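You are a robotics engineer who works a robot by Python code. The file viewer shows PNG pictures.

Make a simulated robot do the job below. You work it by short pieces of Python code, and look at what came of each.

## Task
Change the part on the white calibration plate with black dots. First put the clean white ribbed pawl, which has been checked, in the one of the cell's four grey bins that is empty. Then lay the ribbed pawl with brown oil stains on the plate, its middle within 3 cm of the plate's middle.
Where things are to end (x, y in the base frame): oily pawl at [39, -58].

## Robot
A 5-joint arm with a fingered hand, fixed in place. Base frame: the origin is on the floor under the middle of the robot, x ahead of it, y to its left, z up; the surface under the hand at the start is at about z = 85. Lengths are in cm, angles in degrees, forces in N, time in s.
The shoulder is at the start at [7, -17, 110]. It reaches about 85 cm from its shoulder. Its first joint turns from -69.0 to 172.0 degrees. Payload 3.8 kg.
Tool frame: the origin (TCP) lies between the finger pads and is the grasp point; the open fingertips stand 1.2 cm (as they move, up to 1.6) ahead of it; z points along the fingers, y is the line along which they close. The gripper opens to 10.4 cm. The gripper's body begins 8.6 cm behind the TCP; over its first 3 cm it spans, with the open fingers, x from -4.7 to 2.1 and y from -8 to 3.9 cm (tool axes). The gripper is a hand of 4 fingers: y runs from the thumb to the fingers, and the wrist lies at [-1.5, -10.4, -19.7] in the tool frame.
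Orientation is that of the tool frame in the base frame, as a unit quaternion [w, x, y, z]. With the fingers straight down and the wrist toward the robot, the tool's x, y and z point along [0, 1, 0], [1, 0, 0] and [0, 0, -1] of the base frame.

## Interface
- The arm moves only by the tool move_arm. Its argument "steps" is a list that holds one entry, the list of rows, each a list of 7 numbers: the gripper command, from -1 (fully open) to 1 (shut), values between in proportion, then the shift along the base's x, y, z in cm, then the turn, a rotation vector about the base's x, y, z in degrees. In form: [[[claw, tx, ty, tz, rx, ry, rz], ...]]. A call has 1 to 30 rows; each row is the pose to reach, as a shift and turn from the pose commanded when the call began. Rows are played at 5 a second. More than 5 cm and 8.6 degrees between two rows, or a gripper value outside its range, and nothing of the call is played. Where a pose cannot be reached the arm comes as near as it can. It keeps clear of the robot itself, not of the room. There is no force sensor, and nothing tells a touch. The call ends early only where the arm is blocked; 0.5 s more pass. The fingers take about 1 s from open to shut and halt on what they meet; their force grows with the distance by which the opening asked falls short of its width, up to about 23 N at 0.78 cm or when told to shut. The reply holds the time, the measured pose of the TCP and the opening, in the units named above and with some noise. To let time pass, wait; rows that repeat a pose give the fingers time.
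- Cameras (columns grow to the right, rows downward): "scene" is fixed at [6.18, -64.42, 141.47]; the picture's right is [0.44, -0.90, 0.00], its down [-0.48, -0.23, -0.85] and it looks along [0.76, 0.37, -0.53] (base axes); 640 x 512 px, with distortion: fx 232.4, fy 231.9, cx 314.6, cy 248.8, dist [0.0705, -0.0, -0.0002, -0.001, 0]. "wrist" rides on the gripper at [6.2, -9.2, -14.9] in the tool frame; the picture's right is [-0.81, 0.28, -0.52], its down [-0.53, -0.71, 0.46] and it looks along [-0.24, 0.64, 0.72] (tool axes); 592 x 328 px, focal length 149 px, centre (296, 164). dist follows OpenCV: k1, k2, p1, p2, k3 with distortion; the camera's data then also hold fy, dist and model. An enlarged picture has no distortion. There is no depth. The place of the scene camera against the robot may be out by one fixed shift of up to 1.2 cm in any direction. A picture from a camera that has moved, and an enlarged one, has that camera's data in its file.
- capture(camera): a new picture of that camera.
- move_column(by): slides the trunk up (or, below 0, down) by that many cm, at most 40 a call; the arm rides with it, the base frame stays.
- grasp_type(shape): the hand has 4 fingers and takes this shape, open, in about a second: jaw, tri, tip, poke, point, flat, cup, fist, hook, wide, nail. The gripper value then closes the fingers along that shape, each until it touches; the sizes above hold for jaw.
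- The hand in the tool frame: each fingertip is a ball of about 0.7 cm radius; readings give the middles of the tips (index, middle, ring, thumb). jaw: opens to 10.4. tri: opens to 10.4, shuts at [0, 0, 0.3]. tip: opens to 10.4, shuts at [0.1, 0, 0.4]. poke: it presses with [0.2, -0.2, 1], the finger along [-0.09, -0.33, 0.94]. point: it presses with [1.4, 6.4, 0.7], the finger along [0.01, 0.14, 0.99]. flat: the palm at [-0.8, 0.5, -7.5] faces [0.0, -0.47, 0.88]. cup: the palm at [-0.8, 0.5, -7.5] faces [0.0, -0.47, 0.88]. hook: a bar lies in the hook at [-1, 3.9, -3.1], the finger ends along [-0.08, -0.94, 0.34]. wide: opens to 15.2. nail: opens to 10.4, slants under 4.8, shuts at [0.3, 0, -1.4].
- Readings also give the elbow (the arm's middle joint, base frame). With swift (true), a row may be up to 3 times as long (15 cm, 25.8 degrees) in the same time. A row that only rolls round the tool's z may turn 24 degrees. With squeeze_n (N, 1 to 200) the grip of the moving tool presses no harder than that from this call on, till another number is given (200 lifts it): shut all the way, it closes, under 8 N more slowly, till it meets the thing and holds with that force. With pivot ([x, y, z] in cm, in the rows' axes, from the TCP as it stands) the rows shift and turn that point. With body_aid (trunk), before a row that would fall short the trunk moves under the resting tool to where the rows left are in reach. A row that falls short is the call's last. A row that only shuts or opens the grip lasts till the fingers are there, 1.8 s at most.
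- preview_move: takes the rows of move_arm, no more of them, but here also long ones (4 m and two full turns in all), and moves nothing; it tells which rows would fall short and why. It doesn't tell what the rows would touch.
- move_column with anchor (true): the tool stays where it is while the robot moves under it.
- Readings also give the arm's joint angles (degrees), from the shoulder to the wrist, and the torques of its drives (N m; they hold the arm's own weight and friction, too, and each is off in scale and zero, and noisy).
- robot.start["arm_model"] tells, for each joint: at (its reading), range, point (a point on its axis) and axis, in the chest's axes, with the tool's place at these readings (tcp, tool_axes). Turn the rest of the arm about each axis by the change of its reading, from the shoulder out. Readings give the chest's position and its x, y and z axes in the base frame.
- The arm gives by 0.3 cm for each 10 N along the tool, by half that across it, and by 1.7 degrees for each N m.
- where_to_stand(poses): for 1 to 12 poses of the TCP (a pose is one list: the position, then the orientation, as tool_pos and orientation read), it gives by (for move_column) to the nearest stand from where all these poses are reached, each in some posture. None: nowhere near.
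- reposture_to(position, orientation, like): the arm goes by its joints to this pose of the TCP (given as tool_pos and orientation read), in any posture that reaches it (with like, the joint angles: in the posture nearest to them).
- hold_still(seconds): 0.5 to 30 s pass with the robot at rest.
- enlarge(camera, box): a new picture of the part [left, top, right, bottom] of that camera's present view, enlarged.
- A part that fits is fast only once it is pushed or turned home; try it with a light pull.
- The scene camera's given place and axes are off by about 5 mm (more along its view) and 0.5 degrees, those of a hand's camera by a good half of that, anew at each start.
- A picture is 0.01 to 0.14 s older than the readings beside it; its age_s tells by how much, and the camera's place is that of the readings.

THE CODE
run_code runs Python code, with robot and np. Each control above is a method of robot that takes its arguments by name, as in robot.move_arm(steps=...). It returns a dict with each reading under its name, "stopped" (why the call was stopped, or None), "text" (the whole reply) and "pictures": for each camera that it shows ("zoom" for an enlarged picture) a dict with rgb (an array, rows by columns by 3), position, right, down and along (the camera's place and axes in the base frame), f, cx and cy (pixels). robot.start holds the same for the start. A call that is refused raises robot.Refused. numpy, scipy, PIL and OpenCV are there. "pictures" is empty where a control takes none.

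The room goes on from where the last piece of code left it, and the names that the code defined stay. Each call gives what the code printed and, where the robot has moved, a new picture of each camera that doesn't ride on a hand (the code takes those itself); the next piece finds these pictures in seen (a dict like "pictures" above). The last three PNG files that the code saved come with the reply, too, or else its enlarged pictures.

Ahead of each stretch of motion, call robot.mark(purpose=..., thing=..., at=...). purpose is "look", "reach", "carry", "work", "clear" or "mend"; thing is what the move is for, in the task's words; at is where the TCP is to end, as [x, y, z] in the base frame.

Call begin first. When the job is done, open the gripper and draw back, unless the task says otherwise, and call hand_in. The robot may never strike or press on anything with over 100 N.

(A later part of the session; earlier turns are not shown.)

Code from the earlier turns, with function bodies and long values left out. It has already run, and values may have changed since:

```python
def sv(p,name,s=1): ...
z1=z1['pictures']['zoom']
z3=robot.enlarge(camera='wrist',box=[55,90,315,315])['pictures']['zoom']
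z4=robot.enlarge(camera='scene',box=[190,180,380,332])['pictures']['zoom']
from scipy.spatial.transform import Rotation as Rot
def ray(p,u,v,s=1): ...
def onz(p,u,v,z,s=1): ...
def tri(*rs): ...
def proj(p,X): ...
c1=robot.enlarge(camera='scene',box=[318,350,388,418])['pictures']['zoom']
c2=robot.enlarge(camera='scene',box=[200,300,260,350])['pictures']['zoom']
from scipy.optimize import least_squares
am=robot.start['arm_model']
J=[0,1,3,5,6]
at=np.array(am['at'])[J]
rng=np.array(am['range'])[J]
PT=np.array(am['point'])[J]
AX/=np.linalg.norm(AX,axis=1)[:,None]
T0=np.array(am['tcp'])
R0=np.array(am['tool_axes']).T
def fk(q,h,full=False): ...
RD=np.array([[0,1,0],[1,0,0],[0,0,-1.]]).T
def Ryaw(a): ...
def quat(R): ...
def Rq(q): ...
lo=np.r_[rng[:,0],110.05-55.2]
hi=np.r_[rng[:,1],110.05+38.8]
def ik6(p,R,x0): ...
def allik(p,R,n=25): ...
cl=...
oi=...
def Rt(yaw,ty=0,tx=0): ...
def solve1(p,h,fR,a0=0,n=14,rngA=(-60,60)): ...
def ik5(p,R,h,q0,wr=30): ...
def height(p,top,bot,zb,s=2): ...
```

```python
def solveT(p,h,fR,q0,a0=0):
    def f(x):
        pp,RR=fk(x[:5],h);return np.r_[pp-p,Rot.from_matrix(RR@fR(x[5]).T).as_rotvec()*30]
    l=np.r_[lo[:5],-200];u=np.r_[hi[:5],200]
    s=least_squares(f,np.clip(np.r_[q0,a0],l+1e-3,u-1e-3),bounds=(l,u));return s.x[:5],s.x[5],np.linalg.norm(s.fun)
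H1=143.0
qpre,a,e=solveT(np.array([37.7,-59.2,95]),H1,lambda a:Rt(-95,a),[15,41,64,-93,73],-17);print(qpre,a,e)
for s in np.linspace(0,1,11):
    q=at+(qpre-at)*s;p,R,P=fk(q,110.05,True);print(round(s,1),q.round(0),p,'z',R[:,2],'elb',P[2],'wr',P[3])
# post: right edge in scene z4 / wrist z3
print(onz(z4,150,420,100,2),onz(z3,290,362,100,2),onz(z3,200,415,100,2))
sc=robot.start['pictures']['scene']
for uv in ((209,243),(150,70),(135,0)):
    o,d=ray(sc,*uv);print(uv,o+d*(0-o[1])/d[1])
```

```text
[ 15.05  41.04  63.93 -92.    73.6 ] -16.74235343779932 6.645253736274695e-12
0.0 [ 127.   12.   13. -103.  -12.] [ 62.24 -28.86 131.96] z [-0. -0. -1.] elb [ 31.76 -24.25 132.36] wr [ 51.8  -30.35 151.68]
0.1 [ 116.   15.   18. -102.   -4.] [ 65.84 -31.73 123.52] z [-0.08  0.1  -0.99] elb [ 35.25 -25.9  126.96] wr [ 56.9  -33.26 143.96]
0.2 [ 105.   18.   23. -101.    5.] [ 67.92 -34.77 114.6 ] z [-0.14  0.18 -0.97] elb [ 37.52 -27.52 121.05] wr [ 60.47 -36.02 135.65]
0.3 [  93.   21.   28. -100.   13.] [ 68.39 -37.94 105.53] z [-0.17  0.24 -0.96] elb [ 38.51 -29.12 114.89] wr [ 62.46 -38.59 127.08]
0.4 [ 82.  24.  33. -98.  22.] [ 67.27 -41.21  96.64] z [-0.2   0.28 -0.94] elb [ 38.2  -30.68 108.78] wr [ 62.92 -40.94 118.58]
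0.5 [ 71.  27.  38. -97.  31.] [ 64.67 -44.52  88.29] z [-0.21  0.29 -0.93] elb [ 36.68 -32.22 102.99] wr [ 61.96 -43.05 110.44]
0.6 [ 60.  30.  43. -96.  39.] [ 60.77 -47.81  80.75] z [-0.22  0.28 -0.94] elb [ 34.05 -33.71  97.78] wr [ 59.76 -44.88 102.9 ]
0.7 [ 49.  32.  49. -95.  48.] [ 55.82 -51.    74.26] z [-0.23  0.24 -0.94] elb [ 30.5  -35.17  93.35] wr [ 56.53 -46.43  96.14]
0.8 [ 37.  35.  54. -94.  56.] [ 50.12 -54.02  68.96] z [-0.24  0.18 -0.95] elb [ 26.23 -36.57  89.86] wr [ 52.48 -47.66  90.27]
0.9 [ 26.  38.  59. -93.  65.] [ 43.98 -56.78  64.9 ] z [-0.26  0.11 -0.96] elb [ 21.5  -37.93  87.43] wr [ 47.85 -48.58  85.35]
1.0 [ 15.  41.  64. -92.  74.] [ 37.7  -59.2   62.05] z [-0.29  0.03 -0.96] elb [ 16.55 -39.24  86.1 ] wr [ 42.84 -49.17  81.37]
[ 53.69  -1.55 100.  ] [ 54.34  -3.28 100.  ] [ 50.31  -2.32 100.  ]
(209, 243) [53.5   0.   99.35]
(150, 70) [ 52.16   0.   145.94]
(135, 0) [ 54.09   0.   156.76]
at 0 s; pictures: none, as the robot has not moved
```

```python
def iksoft(p,R,h,q0,wq=0.0):
    def f(q):
        pp,RR=fk(q,h)
        bar=np.r_[np.maximum(0,q-(hi[:5]-8)),np.maximum(0,(lo[:5]+8)-q)]
        return np.r_[(pp-p)*100,np.degrees(Rot.from_matrix(RR@R.T).as_rotvec()),bar*2,wq*(q-q0)]
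    s=least_squares(f,np.clip(q0,lo[:5]+1e-3,hi[:5]-1e-3),bounds=(lo[:5],hi[:5]))
    return s.x
def ease(n):
    t=np.arange(1,n+1)/n;return 0.5*(t*t*(3-2*t))+0.5*(1-np.cos(np.pi*t))/2
def slerp(Ra,Rb,s): return Rot.from_rotvec(Rot.from_matrix(Rb@Ra.T).as_rotvec()*s).as_matrix()@Ra
cmd=[np.array(robot.start['tool_pos'],float),Rq(robot.start['orientation'])]
def mkrows(poses,grips):
    rows=[]
    for (p,R),g in zip(poses,grips):
        rows.append([float(g),*map(float,p-cmd[0]),*map(float,np.degrees(Rot.from_matrix(R@cmd[1].T).as_rotvec()))])
    return rows
def chk(poses):
    P=[tuple(cmd)]+list(poses)
    return max(np.linalg.norm(b[0]-a[0]) for a,b in zip(P,P[1:])),max(np.degrees(Rot.from_matrix(b[1]@a[1].T).magnitude()) for a,b in zip(P,P[1:]))
def show(Q,h):
    for q in Q:
        p,R,P=fk(q,h,True);print(q.round(0),p.round(1),'z',R[:,2],'y',R[:,1],'elb',P[2].round(0),'wr',P[3].round(0))
def st(r):
    print({k:r[k] for k in ('stopped','clock','tool_pos','orientation','finger_gap','fingertips','joint angles','joint torques','elbow','chest position')})
    print('err',np.array(r['tool_pos'])-cmd[0],np.degrees(Rot.from_matrix(Rq(r['orientation'])@cmd[1].T).as_rotvec()))
pv=np.array([49,-49,110.]);Rv=Rt(-50,-10)
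Q=[];q=at.copy()
for s in ease(12):
    q=iksoft(cmd[0]+(pv-cmd[0])*s,slerp(cmd[1],Rv,s),110.05,q);Q.append(q)
show(Q,110.05)
poses=[fk(q,110.05) for q in Q];print(chk(poses))
rows=mkrows(poses,[-1]*12)
print(robot.preview_move(steps=[rows])['text'])
```

```text
[ 123.   13.   20. -107.  -12.] [ 62.  -29.3 131.4] z [-0.02 -0.   -1.  ] y [ 1.   -0.01 -0.02] elb [ 33. -24. 131.] wr [ 52. -31. 151.]
[ 125.   14.   16. -107.  -12.] [ 61.3 -30.3 130.2] z [-0.07  0.03 -1.  ] y [ 1.   -0.03 -0.07] elb [ 32. -25. 131.] wr [ 52. -32. 151.]
[ 126.   16.   10. -107.  -11.] [ 60.2 -32.  128.5] z [-0.14  0.08 -0.99] y [ 0.99 -0.05 -0.14] elb [ 32. -27. 132.] wr [ 52. -35. 149.]
[ 125.   19.    9. -110.  -11.] [ 58.8 -34.  126.2] z [-0.22  0.14 -0.97] y [ 0.97 -0.08 -0.23] elb [ 32. -28. 131.] wr [ 53. -37. 147.]
[ 124.   23.    7. -113.  -10.] [ 57.3 -36.4 123.6] z [-0.29  0.21 -0.93] y [ 0.94 -0.11 -0.32] elb [ 31. -30. 130.] wr [ 53. -41. 145.]
[ 122.   26.    6. -115.   -8.] [ 55.6 -39.  120.9] z [-0.36  0.28 -0.89] y [ 0.9  -0.14 -0.41] elb [ 31. -32. 129.] wr [ 53. -45. 142.]
[ 122.   30.    2. -115.   -8.] [ 53.9 -41.5 118.1] z [-0.4   0.36 -0.84] y [ 0.86 -0.16 -0.48] elb [ 30. -34. 128.] wr [ 52. -48. 139.]
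[ 120.   33.    2. -115.  -18.] [ 52.6 -44.  115.6] z [-0.45  0.3  -0.84] y [ 0.88 -0.04 -0.48] elb [ 30. -35. 127.] wr [ 52. -51. 137.]
[ 118.   36.    2. -115.  -20.] [ 51.4 -46.3 113.3] z [-0.46  0.32 -0.82] y [ 0.86 -0.05 -0.5 ] elb [ 30. -37. 125.] wr [ 51. -54. 134.]
[ 116.   38.    2. -115.  -20.] [ 50.4 -47.9 111.6] z [-0.47  0.36 -0.81] y [ 0.85 -0.07 -0.53] elb [ 30. -38. 124.] wr [ 51. -56. 133.]
[ 115.   40.    2. -115.  -19.] [ 49.7 -49.  110.4] z [-0.48  0.38 -0.79] y [ 0.83 -0.09 -0.55] elb [ 29. -39. 124.] wr [ 50. -57. 131.]
[ 115.   40.    2. -115.  -19.] [ 49.4 -49.3 110. ] z [-0.48  0.39 -0.79] y [ 0.83 -0.1  -0.55] elb [ 29. -39. 124.] wr [ 50. -57. 131.]
(np.float64(4.10565055434727), np.float64(7.875490804158107))
every row is in reach
fingertips at the last pose, as now bent (base frame): [[54.2, -49.2, 106.8], [53.8, -50.7, 106.2], [53.5, -52.4, 106.1], [44.4, -48.6, 113.2]]
at 0 s; pictures: scene
```

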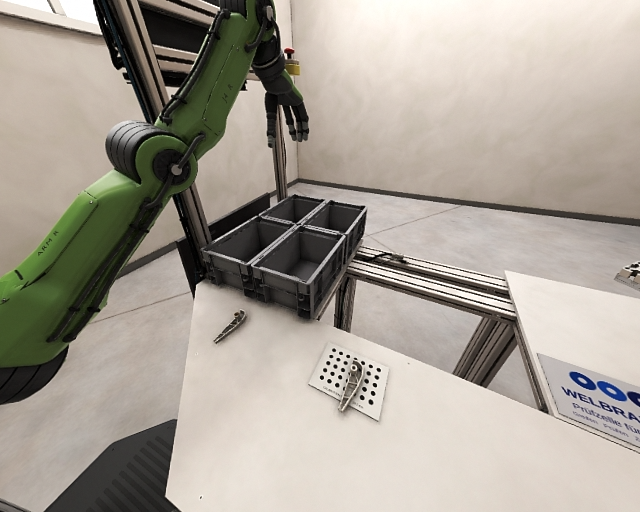

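```python
qv=np.array([93,34,37,-104,22.])
Q=[at+(qv-at)*s for s in ease(12)]
show(Q,110.05)
poses=[fk(q,110.05) for q in Q];print(chk(poses))
rows=mkrows(poses,[-1]*12)
print(robot.preview_move(steps=[rows])['text'])
show([qv+(qpre-qv)*s for s in np.linspace(0,1,9)],H1)
```

```text
[ 126.   13.   13. -103.  -12.] [ 62.4 -29.2 131.6] z [-0.    0.01 -1.  ] y [ 1.   -0.02 -0.  ] elb [ 32. -24. 132.] wr [ 52. -31. 151.]
[ 125.   14.   15. -103.  -10.] [ 62.9 -30.4 130.4] z [-0.01  0.04 -1.  ] y [ 1.   -0.06 -0.02] elb [ 33. -25. 131.] wr [ 53. -32. 150.]
[ 122.   16.   16. -103.   -7.] [ 63.5 -32.1 128.5] z [-0.03  0.07 -1.  ] y [ 0.99 -0.13 -0.03] elb [ 33. -26. 130.] wr [ 53. -34. 148.]
[ 118.   18.   19. -103.   -4.] [ 64.1 -34.3 126.1] z [-0.04  0.12 -0.99] y [ 0.97 -0.21 -0.06] elb [ 34. -27. 128.] wr [ 54. -36. 146.]
[ 114.   20.   22. -103.    0.] [ 64.5 -36.9 123.3] z [-0.04  0.17 -0.98] y [ 0.94 -0.31 -0.1 ] elb [ 35. -29. 126.] wr [ 55. -38. 143.]
[ 110.   23.   25. -103.    5.] [ 64.7 -39.7 120.3] z [-0.04  0.21 -0.98] y [ 0.9  -0.42 -0.13] elb [ 35. -30. 124.] wr [ 55. -41. 141.]
[ 106.   26.   28. -104.    9.] [ 64.5 -42.6 117.4] z [-0.04  0.25 -0.97] y [ 0.84 -0.51 -0.16] elb [ 36. -32. 121.] wr [ 56. -43. 138.]
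[ 102.   29.   31. -104.   13.] [ 64.  -45.2 114.6] z [-0.03  0.28 -0.96] y [ 0.78 -0.6  -0.19] elb [ 36. -33. 119.] wr [ 55. -45. 135.]
[  98.   31.   33. -104.   17.] [ 63.4 -47.5 112.4] z [-0.01  0.29 -0.96] y [ 0.71 -0.67 -0.21] elb [ 36. -34. 117.] wr [ 55. -47. 133.]
[  95.   32.   35. -104.   20.] [ 62.8 -49.2 110.7] z [-0.    0.3  -0.95] y [ 0.66 -0.72 -0.23] elb [ 35. -35. 116.] wr [ 55. -49. 132.]
[  94.   34.   37. -104.   21.] [ 62.3 -50.4 109.6] z [ 0.01  0.3  -0.95] y [ 0.62 -0.75 -0.23] elb [ 35. -36. 115.] wr [ 55. -49. 131.]
[  93.   34.   37. -104.   22.] [ 62.1 -50.8 109.3] z [ 0.01  0.3  -0.95] y [ 0.61 -0.76 -0.23] elb [ 35. -36. 114.] wr [ 54. -50. 130.]
(np.float64(4.108886564929718), np.float64(7.152987116118384))
every row is in reach
fingertips at the last pose, as now bent (base frame): [[66.1, -54.7, 107.9], [64.8, -55.7, 107.4], [63.5, -56.8, 107.5], [58.6, -46.2, 110.6]]
[  93.   34.   37. -104.   22.] [ 62.1 -50.8 142.2] z [ 0.01  0.3  -0.95] y [ 0.61 -0.76 -0.23] elb [ 35. -36. 147.] wr [ 54. -50. 163.]
[  83.   35.   40. -103.   28.] [ 62.1 -52.  135. ] z [-0.03  0.29 -0.96] y [ 0.49 -0.83 -0.26] elb [ 35. -36. 143.] wr [ 56. -50. 156.]
[  74.   36.   44. -101.   35.] [ 61.  -53.3 127.9] z [-0.06  0.27 -0.96] y [ 0.38 -0.88 -0.27] elb [ 34. -37. 138.] wr [ 57. -50. 150.]
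[  64.   37.   47. -100.   41.] [ 58.9 -54.5 121.1] z [-0.1   0.24 -0.97] y [ 0.27 -0.93 -0.26] elb [ 33. -37. 134.] wr [ 57. -50. 143.]
[ 54.  38.  50. -98.  48.] [ 56.  -55.6 114.7] z [-0.13  0.21 -0.97] y [ 0.18 -0.96 -0.23] elb [ 31. -38. 130.] wr [ 55. -50. 136.]
[ 44.  38.  54. -97.  54.] [ 52.4 -56.7 108.8] z [-0.17  0.17 -0.97] y [ 0.09 -0.98 -0.18] elb [ 28. -38. 126.] wr [ 53. -50. 130.]
[ 35.  39.  57. -95.  61.] [ 48.  -57.7 103.5] z [-0.21  0.12 -0.97] y [ 0.01 -0.99 -0.13] elb [ 24. -38. 123.] wr [ 51. -50. 124.]
[ 25.  40.  61. -94.  67.] [ 43.1 -58.5  98.9] z [-0.25  0.07 -0.97] y [-0.04 -1.   -0.06] elb [ 21. -39. 121.] wr [ 47. -49. 119.]
[ 15.  41.  64. -92.  74.] [ 37.7 -59.2  95. ] z [-0.29  0.03 -0.96] y [-0.09 -1.   -0.  ] elb [ 17. -39. 119.] wr [ 43. -49. 114.]
at 0 s; pictures: scene
```

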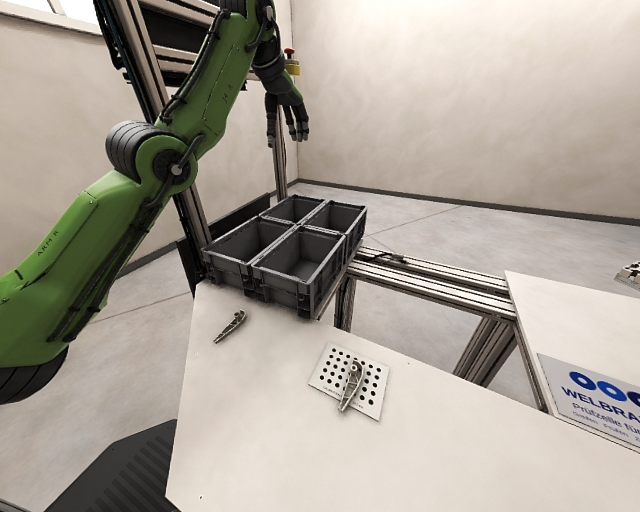

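```python
def go(poses,grips,**kw):
    rows=mkrows(poses,grips)
    r=robot.move_arm(steps=[rows],**kw)
    if r['stopped'] is None:
        cmd[0]=np.array(poses[-1][0],float);cmd[1]=poses[-1][1]
    else:
        print(r['text']);cmd[0]=np.array(r['tool_pos'],float);cmd[1]=Rq(r['orientation'])
    st(r);return r
robot.mark(purpose='reach',thing='clean white ribbed pawl',at=[37.7,-59.2,86.9])
r=go(poses,[-1]*12)
print(r['text'])
wa=robot.capture(camera='wrist')['pictures']['wrist'];sv(wa,'wa.png',2)
if r['stopped'] is None:
    dh=H1-r['chest position'][2]
    r=robot.move_column(by=float(dh));print(r['text'])
    cmd[0]=cmd[0]+[0,0,dh];st(r)
    wb=robot.capture(camera='wrist')['pictures']['wrist'];sv(wb,'wb.png',2)
```

```text
{'stopped': None, 'clock': 3.0, 'tool_pos': [62.06, -50.58, 109.3], 'orientation': [-0.143, 0.937, 0.314, 0.053], 'finger_gap': 10.35, 'fingertips': [[0.6, 5.76, 0.35], [-1.12, 5.91, 0.41], [-2.8, 5.92, 0.02], [-0.01, -5.89, 0.18]], 'joint angles': [93.0, 33.9, 0.0, 37.2, 0.0, -104.3, 22.2], 'joint torques': [13.0, -1.83, -0.51, 6.55, -0.18, 0.34, -0.2], 'elbow': [35.14, -36.14, 114.69], 'chest position': [0.11, 0.04, 110.05]}
err [-0.08  0.17  0.04] [ 0.12  0.01 -0.16]
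clock: 3.0
tool_pos: [62.06, -50.58, 109.3]
orientation: [-0.143, 0.937, 0.314, 0.053]
finger_gap: 10.35
shape: jaw
fingertips: [[0.6, 5.76, 0.35], [-1.12, 5.91, 0.41], [-2.8, 5.92, 0.02], [-0.01, -5.89, 0.18]]
joint angles: [93.0, 33.9, 0.0, 37.2, 0.0, -104.3, 22.2]
joint torques: [13.0, -1.83, -0.51, 6.55, -0.18, 0.34, -0.2]
elbow: [35.14, -36.14, 114.69]
joints allow a turn about the tool's z of: [0.0, 0.0]
trunk travel left (down, up): [-55.2, 38.8]
chest position: [0.11, 0.04, 110.05]
chest axes: [[1.0, 0.0, -0.0001], [0.0, 1.0, 0.0002], [0.0001, -0.0002, 1.0]]
clock: 7.2
tool_pos: [61.87, -50.71, 142.22]
orientation: [-0.143, 0.937, 0.315, 0.054]
finger_gap: 10.35
shape: jaw
fingertips: [[0.6, 5.76, 0.35], [-1.12, 5.91, 0.41], [-2.8, 5.92, 0.02], [-0.01, -5.89, 0.18]]
joint angles: [93.2, 33.9, 0.0, 36.9, 0.0, -104.1, 22.1]
joint torques: [12.92, -2.06, -0.39, 6.7, -0.24, 0.36, -0.12]
elbow: [34.98, -35.94, 147.31]
trunk travel left (down, up): [-88.2, 5.8]
chest position: [-0.04, -0.13, 142.76]
chest axes: [[1.0, 0.0, 0.0], [0.0, 1.0, 0.0003], [0.0, -0.0003, 1.0]]
{'stopped': None, 'clock': 7.2, 'tool_pos': [61.87, -50.71, 142.22], 'orientation': [-0.143, 0.937, 0.315, 0.054], 'finger_gap': 10.35, 'fingertips': [[0.6, 5.76, 0.35], [-1.12, 5.91, 0.41], [-2.8, 5.92, 0.02], [-0.01, -5.89, 0.18]], 'joint angles': [93.2, 33.9, 0.0, 36.9, 0.0, -104.1, 22.1], 'joint torques': [12.92, -2.06, -0.39, 6.7, -0.24, 0.36, -0.12], 'elbow': [34.98, -35.94, 147.31], 'chest position': [-0.04, -0.13, 142.76]}
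err [-0.27  0.04  0.01] [ 0.15 -0.11 -0.07]
at 7 s; pictures: scene, wa.png, wb.png
```

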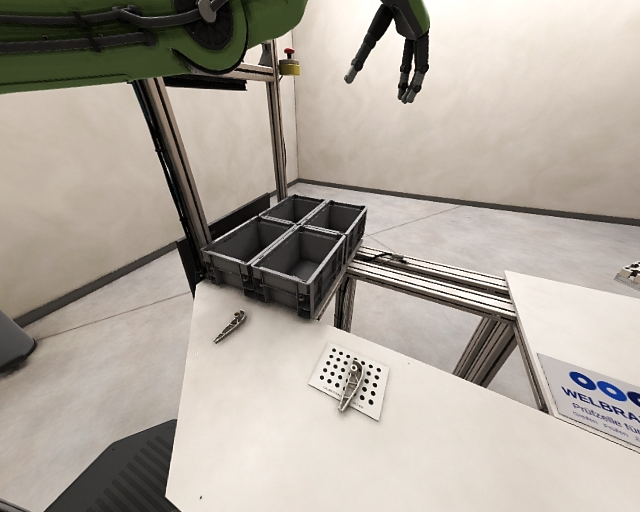

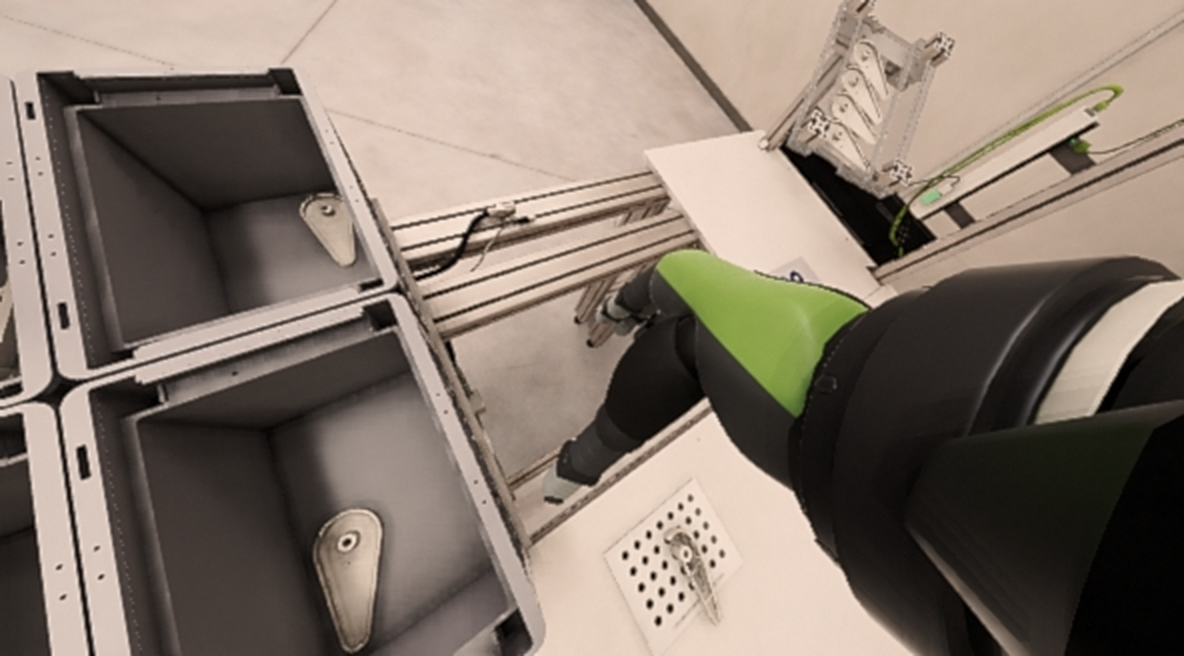

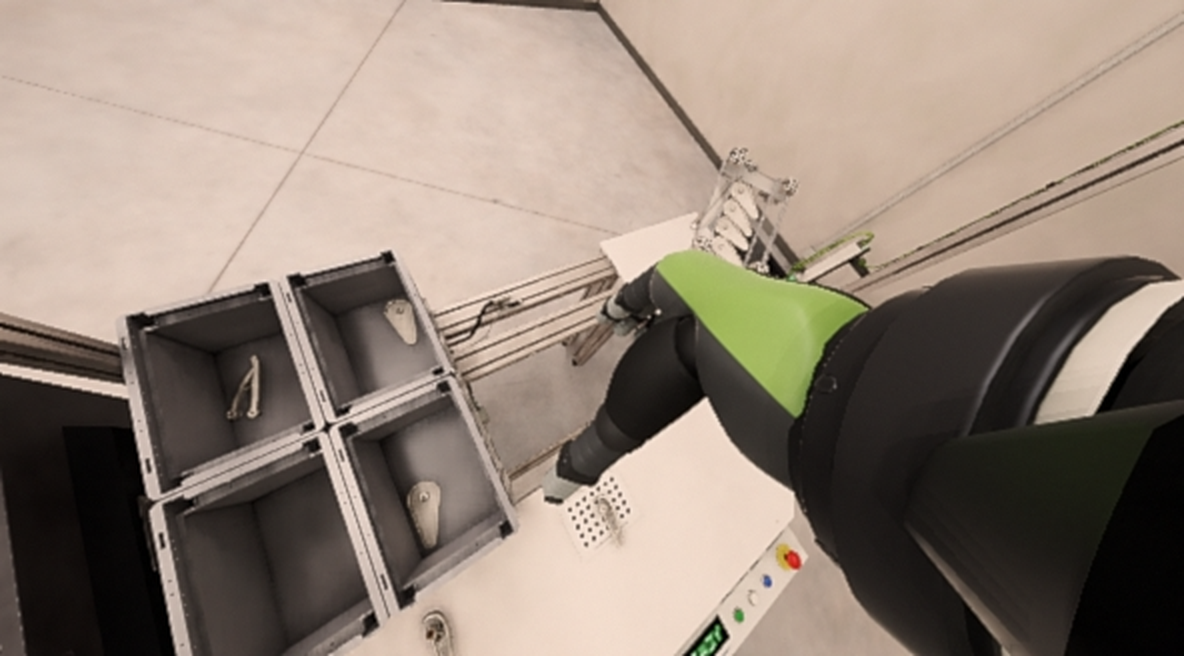

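```python
b1=robot.enlarge(camera='wrist',box=[250,225,350,285])['pictures']['zoom']
b2=robot.enlarge(camera='wrist',box=[0,190,250,328])['pictures']['zoom']
b3=robot.enlarge(camera='wrist',box=[170,272,270,328])['pictures']['zoom']
s3=robot.enlarge(camera='scene',box=[120,20,320,180])['pictures']['zoom']
s4=robot.enlarge(camera='scene',box=[335,20,440,110])['pictures']['zoom']
sv(b1,'b1.png',2);sv(b2,'b2.png',2);sv(s3,'s3.png',2)
```

```text
at 7 s; pictures: b1.png, b2.png, s3.png
```

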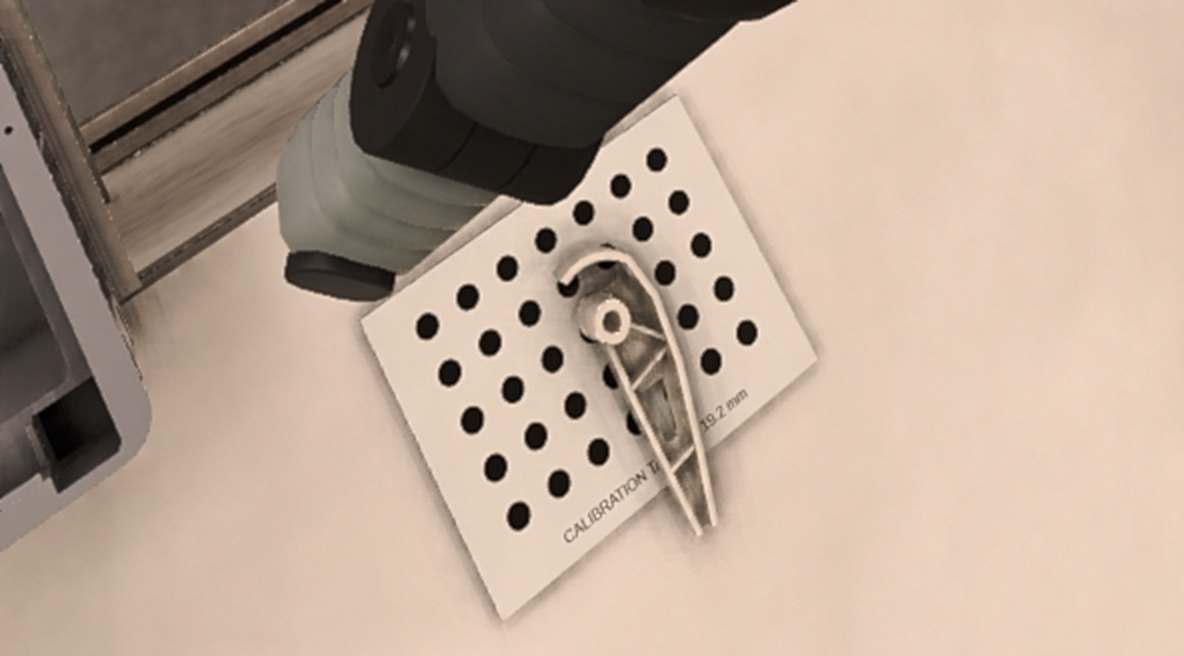

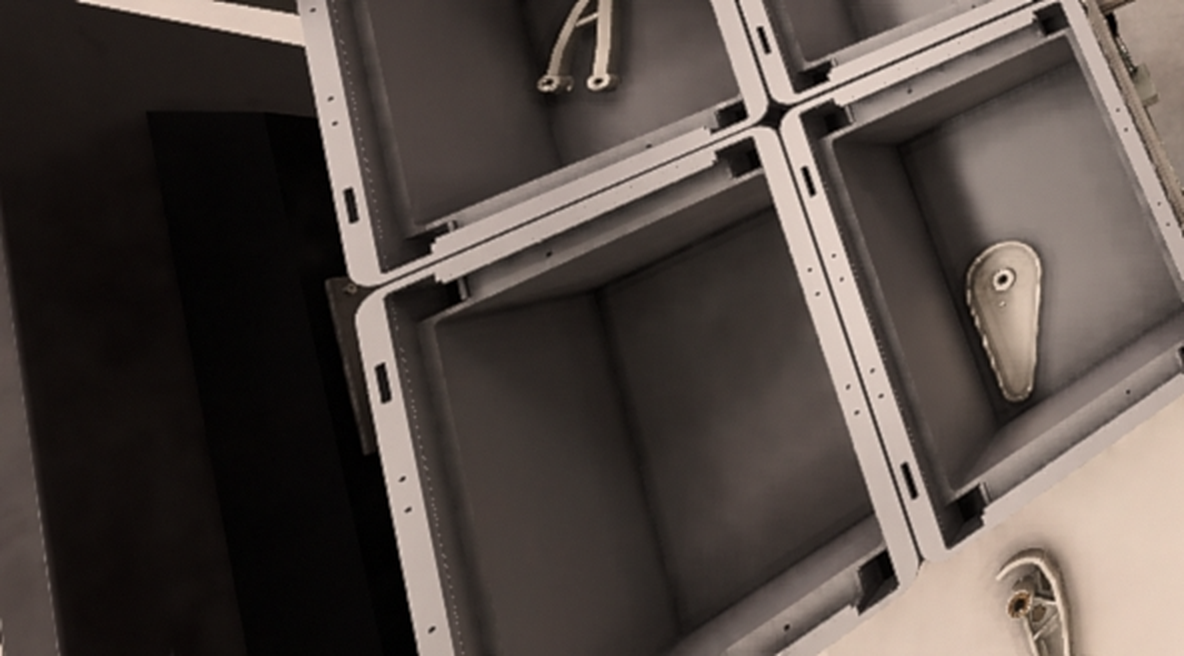

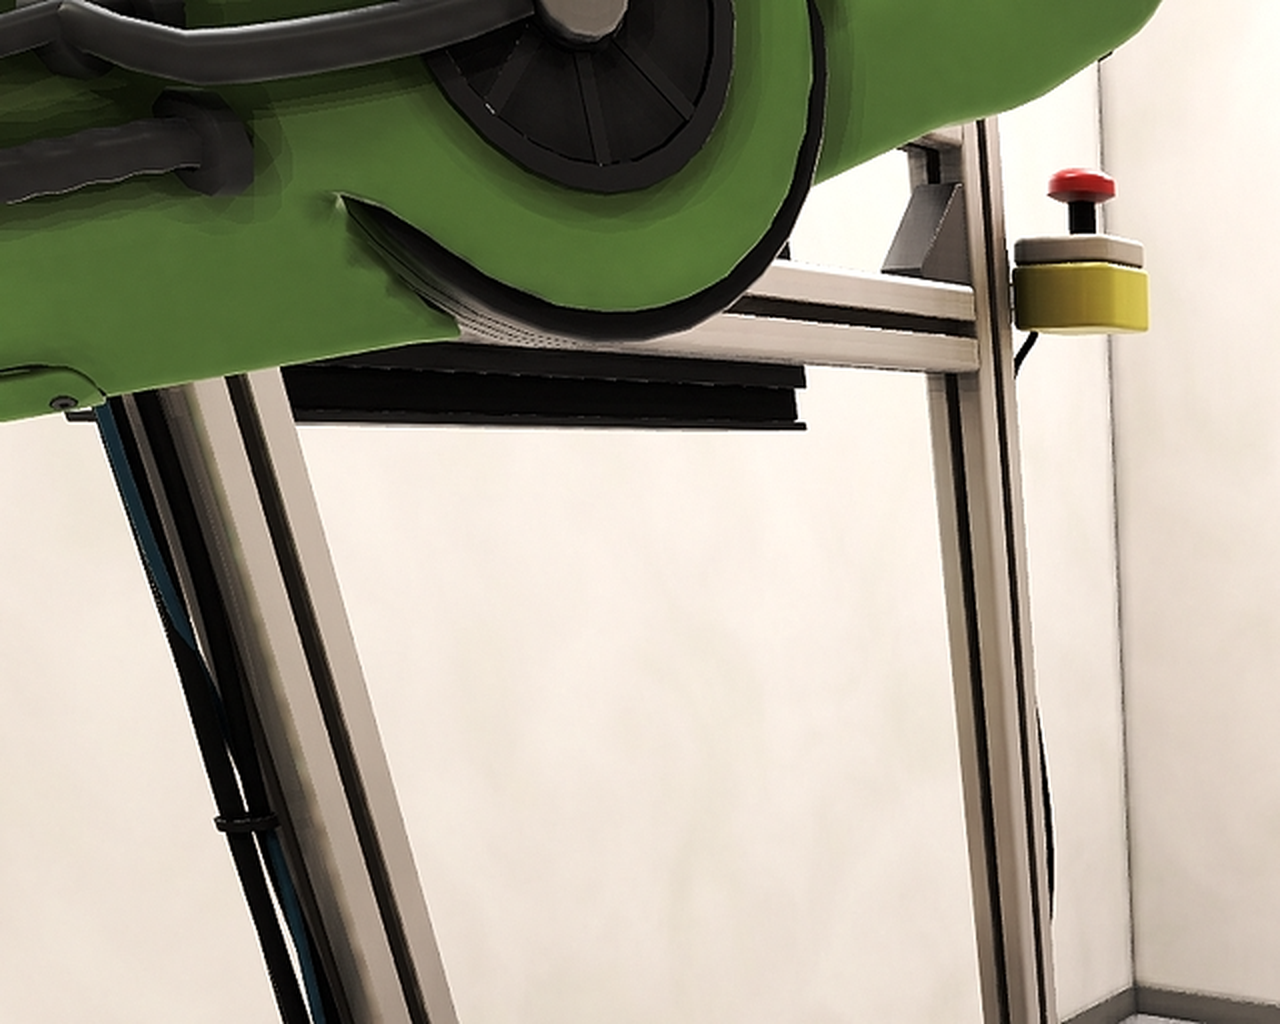

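```python
def bez(Ps,s):
    Ps=[np.array(p,float) for p in Ps]
    while len(Ps)>1: Ps=[a+(b-a)*s for a,b in zip(Ps,Ps[1:])]
    return Ps[0]
def curq(r): return np.array(r['joint angles'])[J]
qpre,a,e=solveT(np.array([37.7,-59.2,94]),H1,lambda a:Rt(-95,a),[15,41,64,-93,73],-17)
N=18
Q=[]
for s in ease(N):
    qj=qv+(qpre-qv)*s
    p=bez([cmd[0],[60,-54,123],[41,-58.5,106],[37.7,-59.2,94]],s)
    Q.append(iksoft(p,fk(qj,H1)[1],H1,qj,wq=0.3))
show(Q,H1)
poses=[fk(q,H1) for q in Q];print(chk(poses))
grips=np.interp(np.arange(N),[0,4,13,N],[-1,-1,-0.1,-0.1])
print(robot.preview_move(steps=[mkrows(poses,grips)])['text'])
```

```text
[  92.   34.   37. -104.   22.] [ 62.1 -50.8 141.7] z [ 0.    0.3  -0.95] y [ 0.6  -0.77 -0.24] elb [ 35. -36. 147.] wr [ 55. -50. 163.]
[  90.   34.   39. -105.   24.] [ 61.9 -51.1 140.4] z [-0.01  0.3  -0.95] y [ 0.58 -0.78 -0.25] elb [ 35. -36. 146.] wr [ 55. -50. 162.]
[  87.   35.   41. -105.   25.] [ 61.4 -51.5 138.2] z [-0.03  0.3  -0.95] y [ 0.54 -0.8  -0.27] elb [ 35. -36. 144.] wr [ 55. -50. 160.]
[  82.   36.   43. -106.   28.] [ 60.7 -52.  135.3] z [-0.06  0.29 -0.95] y [ 0.48 -0.83 -0.28] elb [ 35. -37. 142.] wr [ 55. -50. 157.]
[  77.   36.   46. -107.   30.] [ 59.5 -52.6 131.9] z [-0.09  0.29 -0.95] y [ 0.42 -0.86 -0.3 ] elb [ 34. -37. 140.] wr [ 56. -50. 154.]
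[  71.   37.   49. -109.   33.] [ 57.8 -53.4 128. ] z [-0.14  0.28 -0.95] y [ 0.35 -0.88 -0.31] elb [ 33. -38. 137.] wr [ 55. -50. 150.]
[  63.   39.   54. -110.   37.] [ 55.6 -54.2 123.9] z [-0.18  0.25 -0.95] y [ 0.28 -0.92 -0.29] elb [ 32. -38. 134.] wr [ 55. -50. 146.]
[  54.   40.   60. -110.   41.] [ 53.1 -55.1 119.6] z [-0.22  0.2  -0.96] y [ 0.21 -0.95 -0.24] elb [ 30. -39. 130.] wr [ 54. -49. 141.]
[  45.   41.   65. -109.   47.] [ 50.4 -55.9 115.4] z [-0.25  0.15 -0.96] y [ 0.14 -0.97 -0.19] elb [ 27. -39. 127.] wr [ 52. -49. 137.]
[  38.   42.   67. -108.   52.] [ 47.6 -56.7 111.3] z [-0.28  0.12 -0.95] y [ 0.07 -0.99 -0.14] elb [ 25. -40. 125.] wr [ 51. -49. 132.]
[  32.   42.   67. -106.   58.] [ 45.  -57.4 107.5] z [-0.3   0.1  -0.95] y [ 0.   -0.99 -0.1 ] elb [ 23. -40. 123.] wr [ 49. -49. 128.]
[  26.   42.   68. -104.   62.] [ 42.7 -58.  104.1] z [-0.31  0.07 -0.95] y [-0.03 -1.   -0.06] elb [ 21. -40. 122.] wr [ 48. -49. 124.]
[  22.   42.   68. -100.   66.] [ 40.9 -58.5 101.1] z [-0.31  0.05 -0.95] y [-0.05 -1.   -0.03] elb [ 19. -40. 121.] wr [ 46. -49. 121.]
[ 18.  42.  67. -97.  70.] [ 39.5 -58.8  98.6] z [-0.3   0.03 -0.95] y [-0.07 -1.   -0.01] elb [ 18. -40. 120.] wr [ 45. -49. 118.]
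[ 16.  41.  65. -94.  72.] [ 38.6 -59.   96.6] z [-0.29  0.03 -0.96] y [-0.08 -1.   -0.  ] elb [ 17. -39. 119.] wr [ 44. -49. 116.]
[ 15.  41.  64. -92.  74.] [ 38.1 -59.1  95.2] z [-0.28  0.02 -0.96] y [-0.08 -1.   -0.  ] elb [ 17. -39. 119.] wr [ 43. -49. 115.]
[ 15.  41.  63. -90.  74.] [ 37.8 -59.2  94.3] z [-0.27  0.02 -0.96] y [-0.09 -1.    0.  ] elb [ 16. -39. 119.] wr [ 43. -49. 114.]
[ 15.  41.  63. -90.  75.] [ 37.7 -59.2  94. ] z [-0.27  0.02 -0.96] y [-0.09 -1.   -0.  ] elb [ 16. -39. 119.] wr [ 42. -49. 113.]
(np.float64(5.107024752187242), np.float64(5.970174571300797))
every row is in reach
fingertips at the last pose, as now bent (base frame): [[37.6, -64.9, 93.7], [36.0, -64.9, 94.0], [34.5, -64.8, 94.9], [38.1, -53.2, 93.9]]
at 7 s; pictures: scene
```

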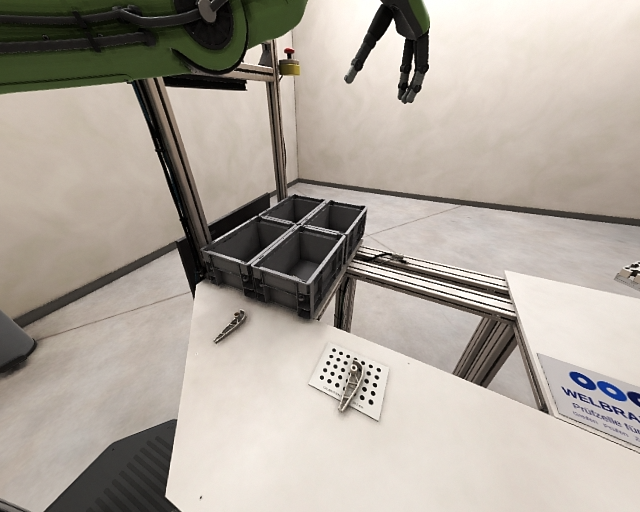

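```python
N=20
Q=[]
for s in ease(N):
    qj=qv+(qpre-qv)*s
    p=bez([cmd[0],[60,-54,123],[41,-58.5,106],[37.7,-59.2,94]],s)
    Q.append(iksoft(p,fk(qj,H1)[1],H1,qj,wq=0.3))
poses=[fk(q,H1) for q in Q];print(chk(poses))
grips=np.interp(np.arange(N),[0,4,14,N],[-1,-1,-0.1,-0.1])
robot.mark(purpose='reach',thing='clean white ribbed pawl',at=[37.7,-59.2,86.9])
r=robot.grasp_type(shape='tri');print(r['text'])
r=go(poses,grips)
wc=robot.capture(camera='wrist')['pictures']['wrist'];sv(wc,'wc.png',2)
s5=robot.enlarge(camera='scene',box=[270,290,430,430])['pictures']['zoom'];sv(s5,'s5.png',2)
rc=r
```

```text
(np.float64(4.5969207194611235), np.float64(5.39578212124867))
clock: 8.1
tool_pos: [62.11, -50.6, 142.24]
orientation: [-0.143, 0.937, 0.316, 0.054]
finger_gap: 10.21
shape: tri
fingertips: [[0.94, 5.75, 0.31], [-0.91, 5.97, 0.4], [-2.51, -0.72, -5.12], [-0.01, -5.89, 0.18]]
joint angles: [93.3, 33.9, 0.0, 37.0, 0.0, -104.2, 22.1]
joint torques: [12.53, -2.01, -0.44, 6.39, -0.16, 0.35, -0.15]
elbow: [34.98, -35.94, 147.31]
trunk travel left (down, up): [-88.2, 5.8]
chest position: [-0.03, -0.12, 142.76]
chest axes: [[1.0, 0.0, 0.0], [0.0, 1.0, 0.0002], [0.0, -0.0002, 1.0]]
{'stopped': None, 'clock': 13.2, 'tool_pos': [37.52, -59.02, 94.1], 'orientation': [-0.005, 0.99, -0.042, -0.137], 'finger_gap': 5.77, 'fingertips': [[0.81, 3.6, 0.4], [-0.86, 3.5, 0.31], [-2.51, -0.73, -5.5], [-0.04, -3.6, 0.26]], 'joint angles': [14.2, 40.8, 0.0, 64.0, 0.0, -90.6, 74.9], 'joint torques': [6.99, 15.19, -0.65, 5.62, -0.17, -0.13, -0.14], 'elbow': [16.6, -38.89, 118.5], 'chest position': [-0.03, -0.13, 142.76]}
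err [-0.18  0.18  0.1 ] [-0.08  0.12  0.15]
at 13 s; pictures: scene, wc.png, s5.png
```

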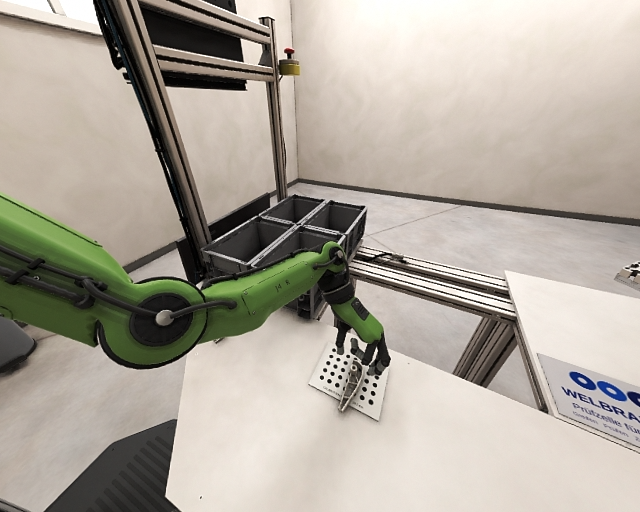

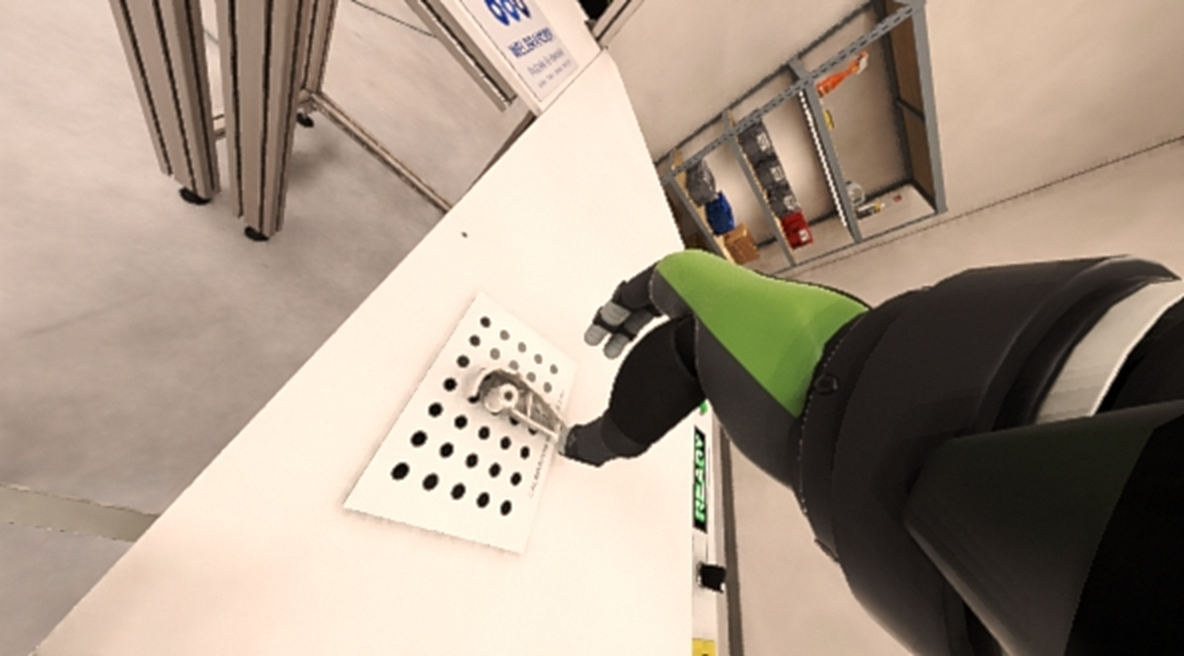

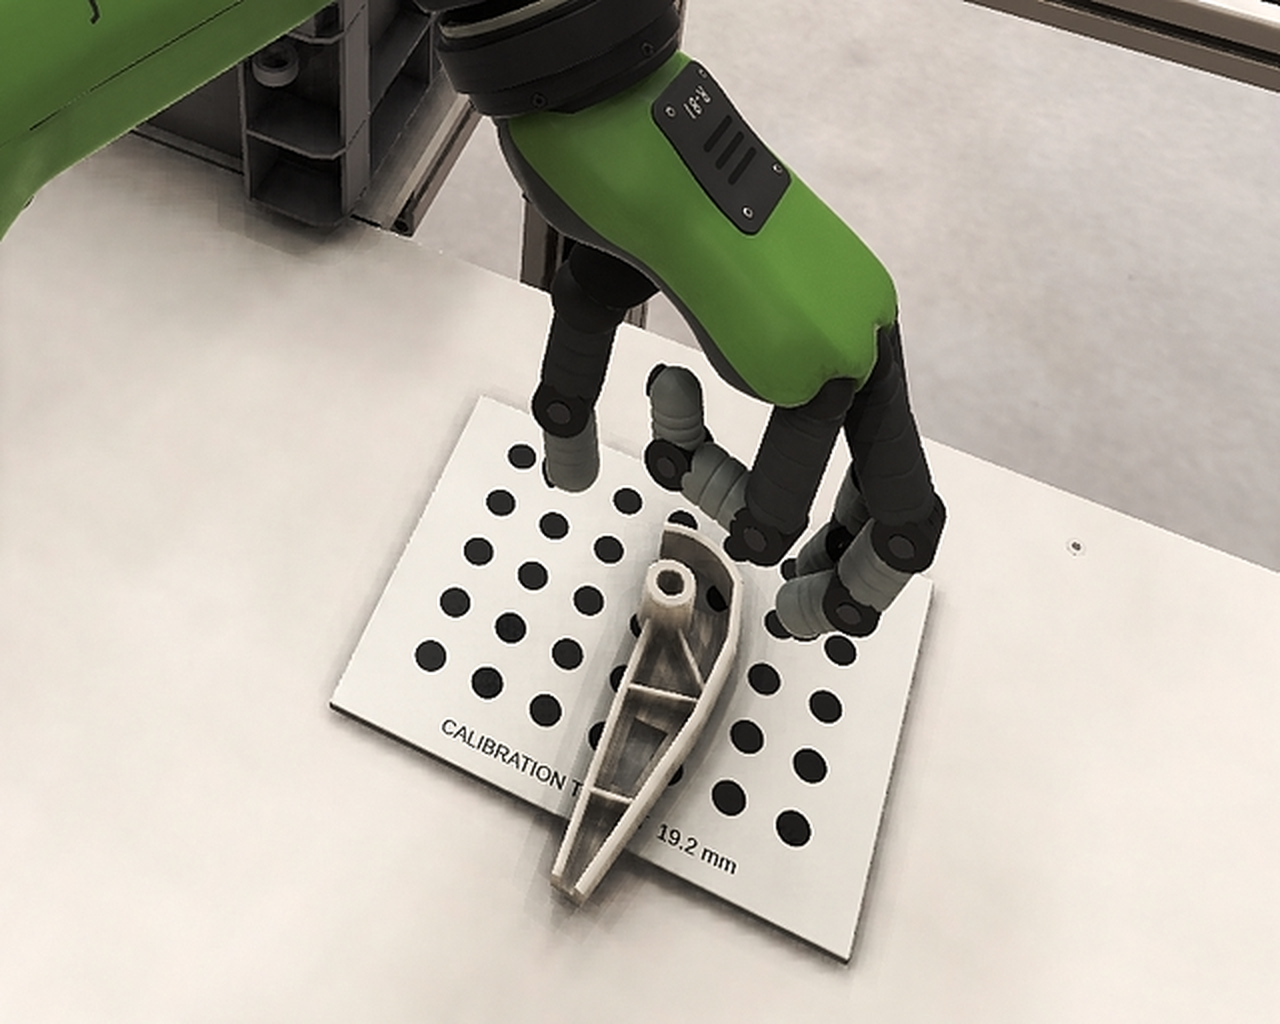

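```python
d1=robot.enlarge(camera='wrist',box=[160,140,320,282])['pictures']['zoom'];sv(d1,'d1.png',2)
from scipy import ndimage as ndi
def dots(p,zp=85.3):
    g=np.asarray(p['rgb']).astype(float).mean(2)
    out=[]
    for i in range(5):
        for j in range(7):
            X=np.array([43.25-1.955*i,-51.95-1.955*j,zp])
            out.append((i,j,proj(p,X)[0]))
    bg=ndi.maximum_filter(g,size=31 if p['f']>200 else 7)
    m=g<0.55*bg;lab,n=ndi.label(m)
    blobs=[]
    for k in range(1,n+1):
        yy,xx=np.nonzero(lab==k)
        if len(yy)<3 or len(yy)>1500: continue
        blobs.append((xx.mean(),yy.mean(),len(yy)))
    B=np.array(blobs)
    return out,B
for nm,p in (('z1',z1),('b1',b1),('wa',wa),('d1',d1)):
    out,B=dots(p)
    print(nm,[(i,j,(B[np.argmin(np.linalg.norm(B[:,:2]-uv,axis=1))]-np.r_[uv,0]).round(1).tolist()) for i,j,uv in out if (i in (0,4) and j in (0,6))])
```

```text
z1 [(0, 0, [-0.8, 1.7, 278.0]), (0, 6, [-0.3, 0.8, 341.0]), (4, 0, [0.1, 3.5, 383.0]), (4, 6, [0.7, 2.5, 482.0])]
b1 [(0, 0, [9.5, -2.3, 121.0]), (0, 6, [6.0, -0.5, 98.0]), (4, 0, [8.8, -5.1, 130.0]), (4, 6, [5.2, -2.9, 110.0])]
wa [(0, 0, [1.6, -0.6, 9.0]), (0, 6, [0.4, -0.1, 4.0]), (4, 0, [1.4, -1.6, 13.0]), (4, 6, [0.2, -0.5, 4.0])]
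d1 [(0, 0, [17.0, -9.5, 342.0]), (0, 6, [7.2, 0.1, 119.0]), (4, 0, [7.8, -10.8, 193.0]), (4, 6, [3.3, -2.4, 63.0])]
at 13 s; pictures: d1.png
```

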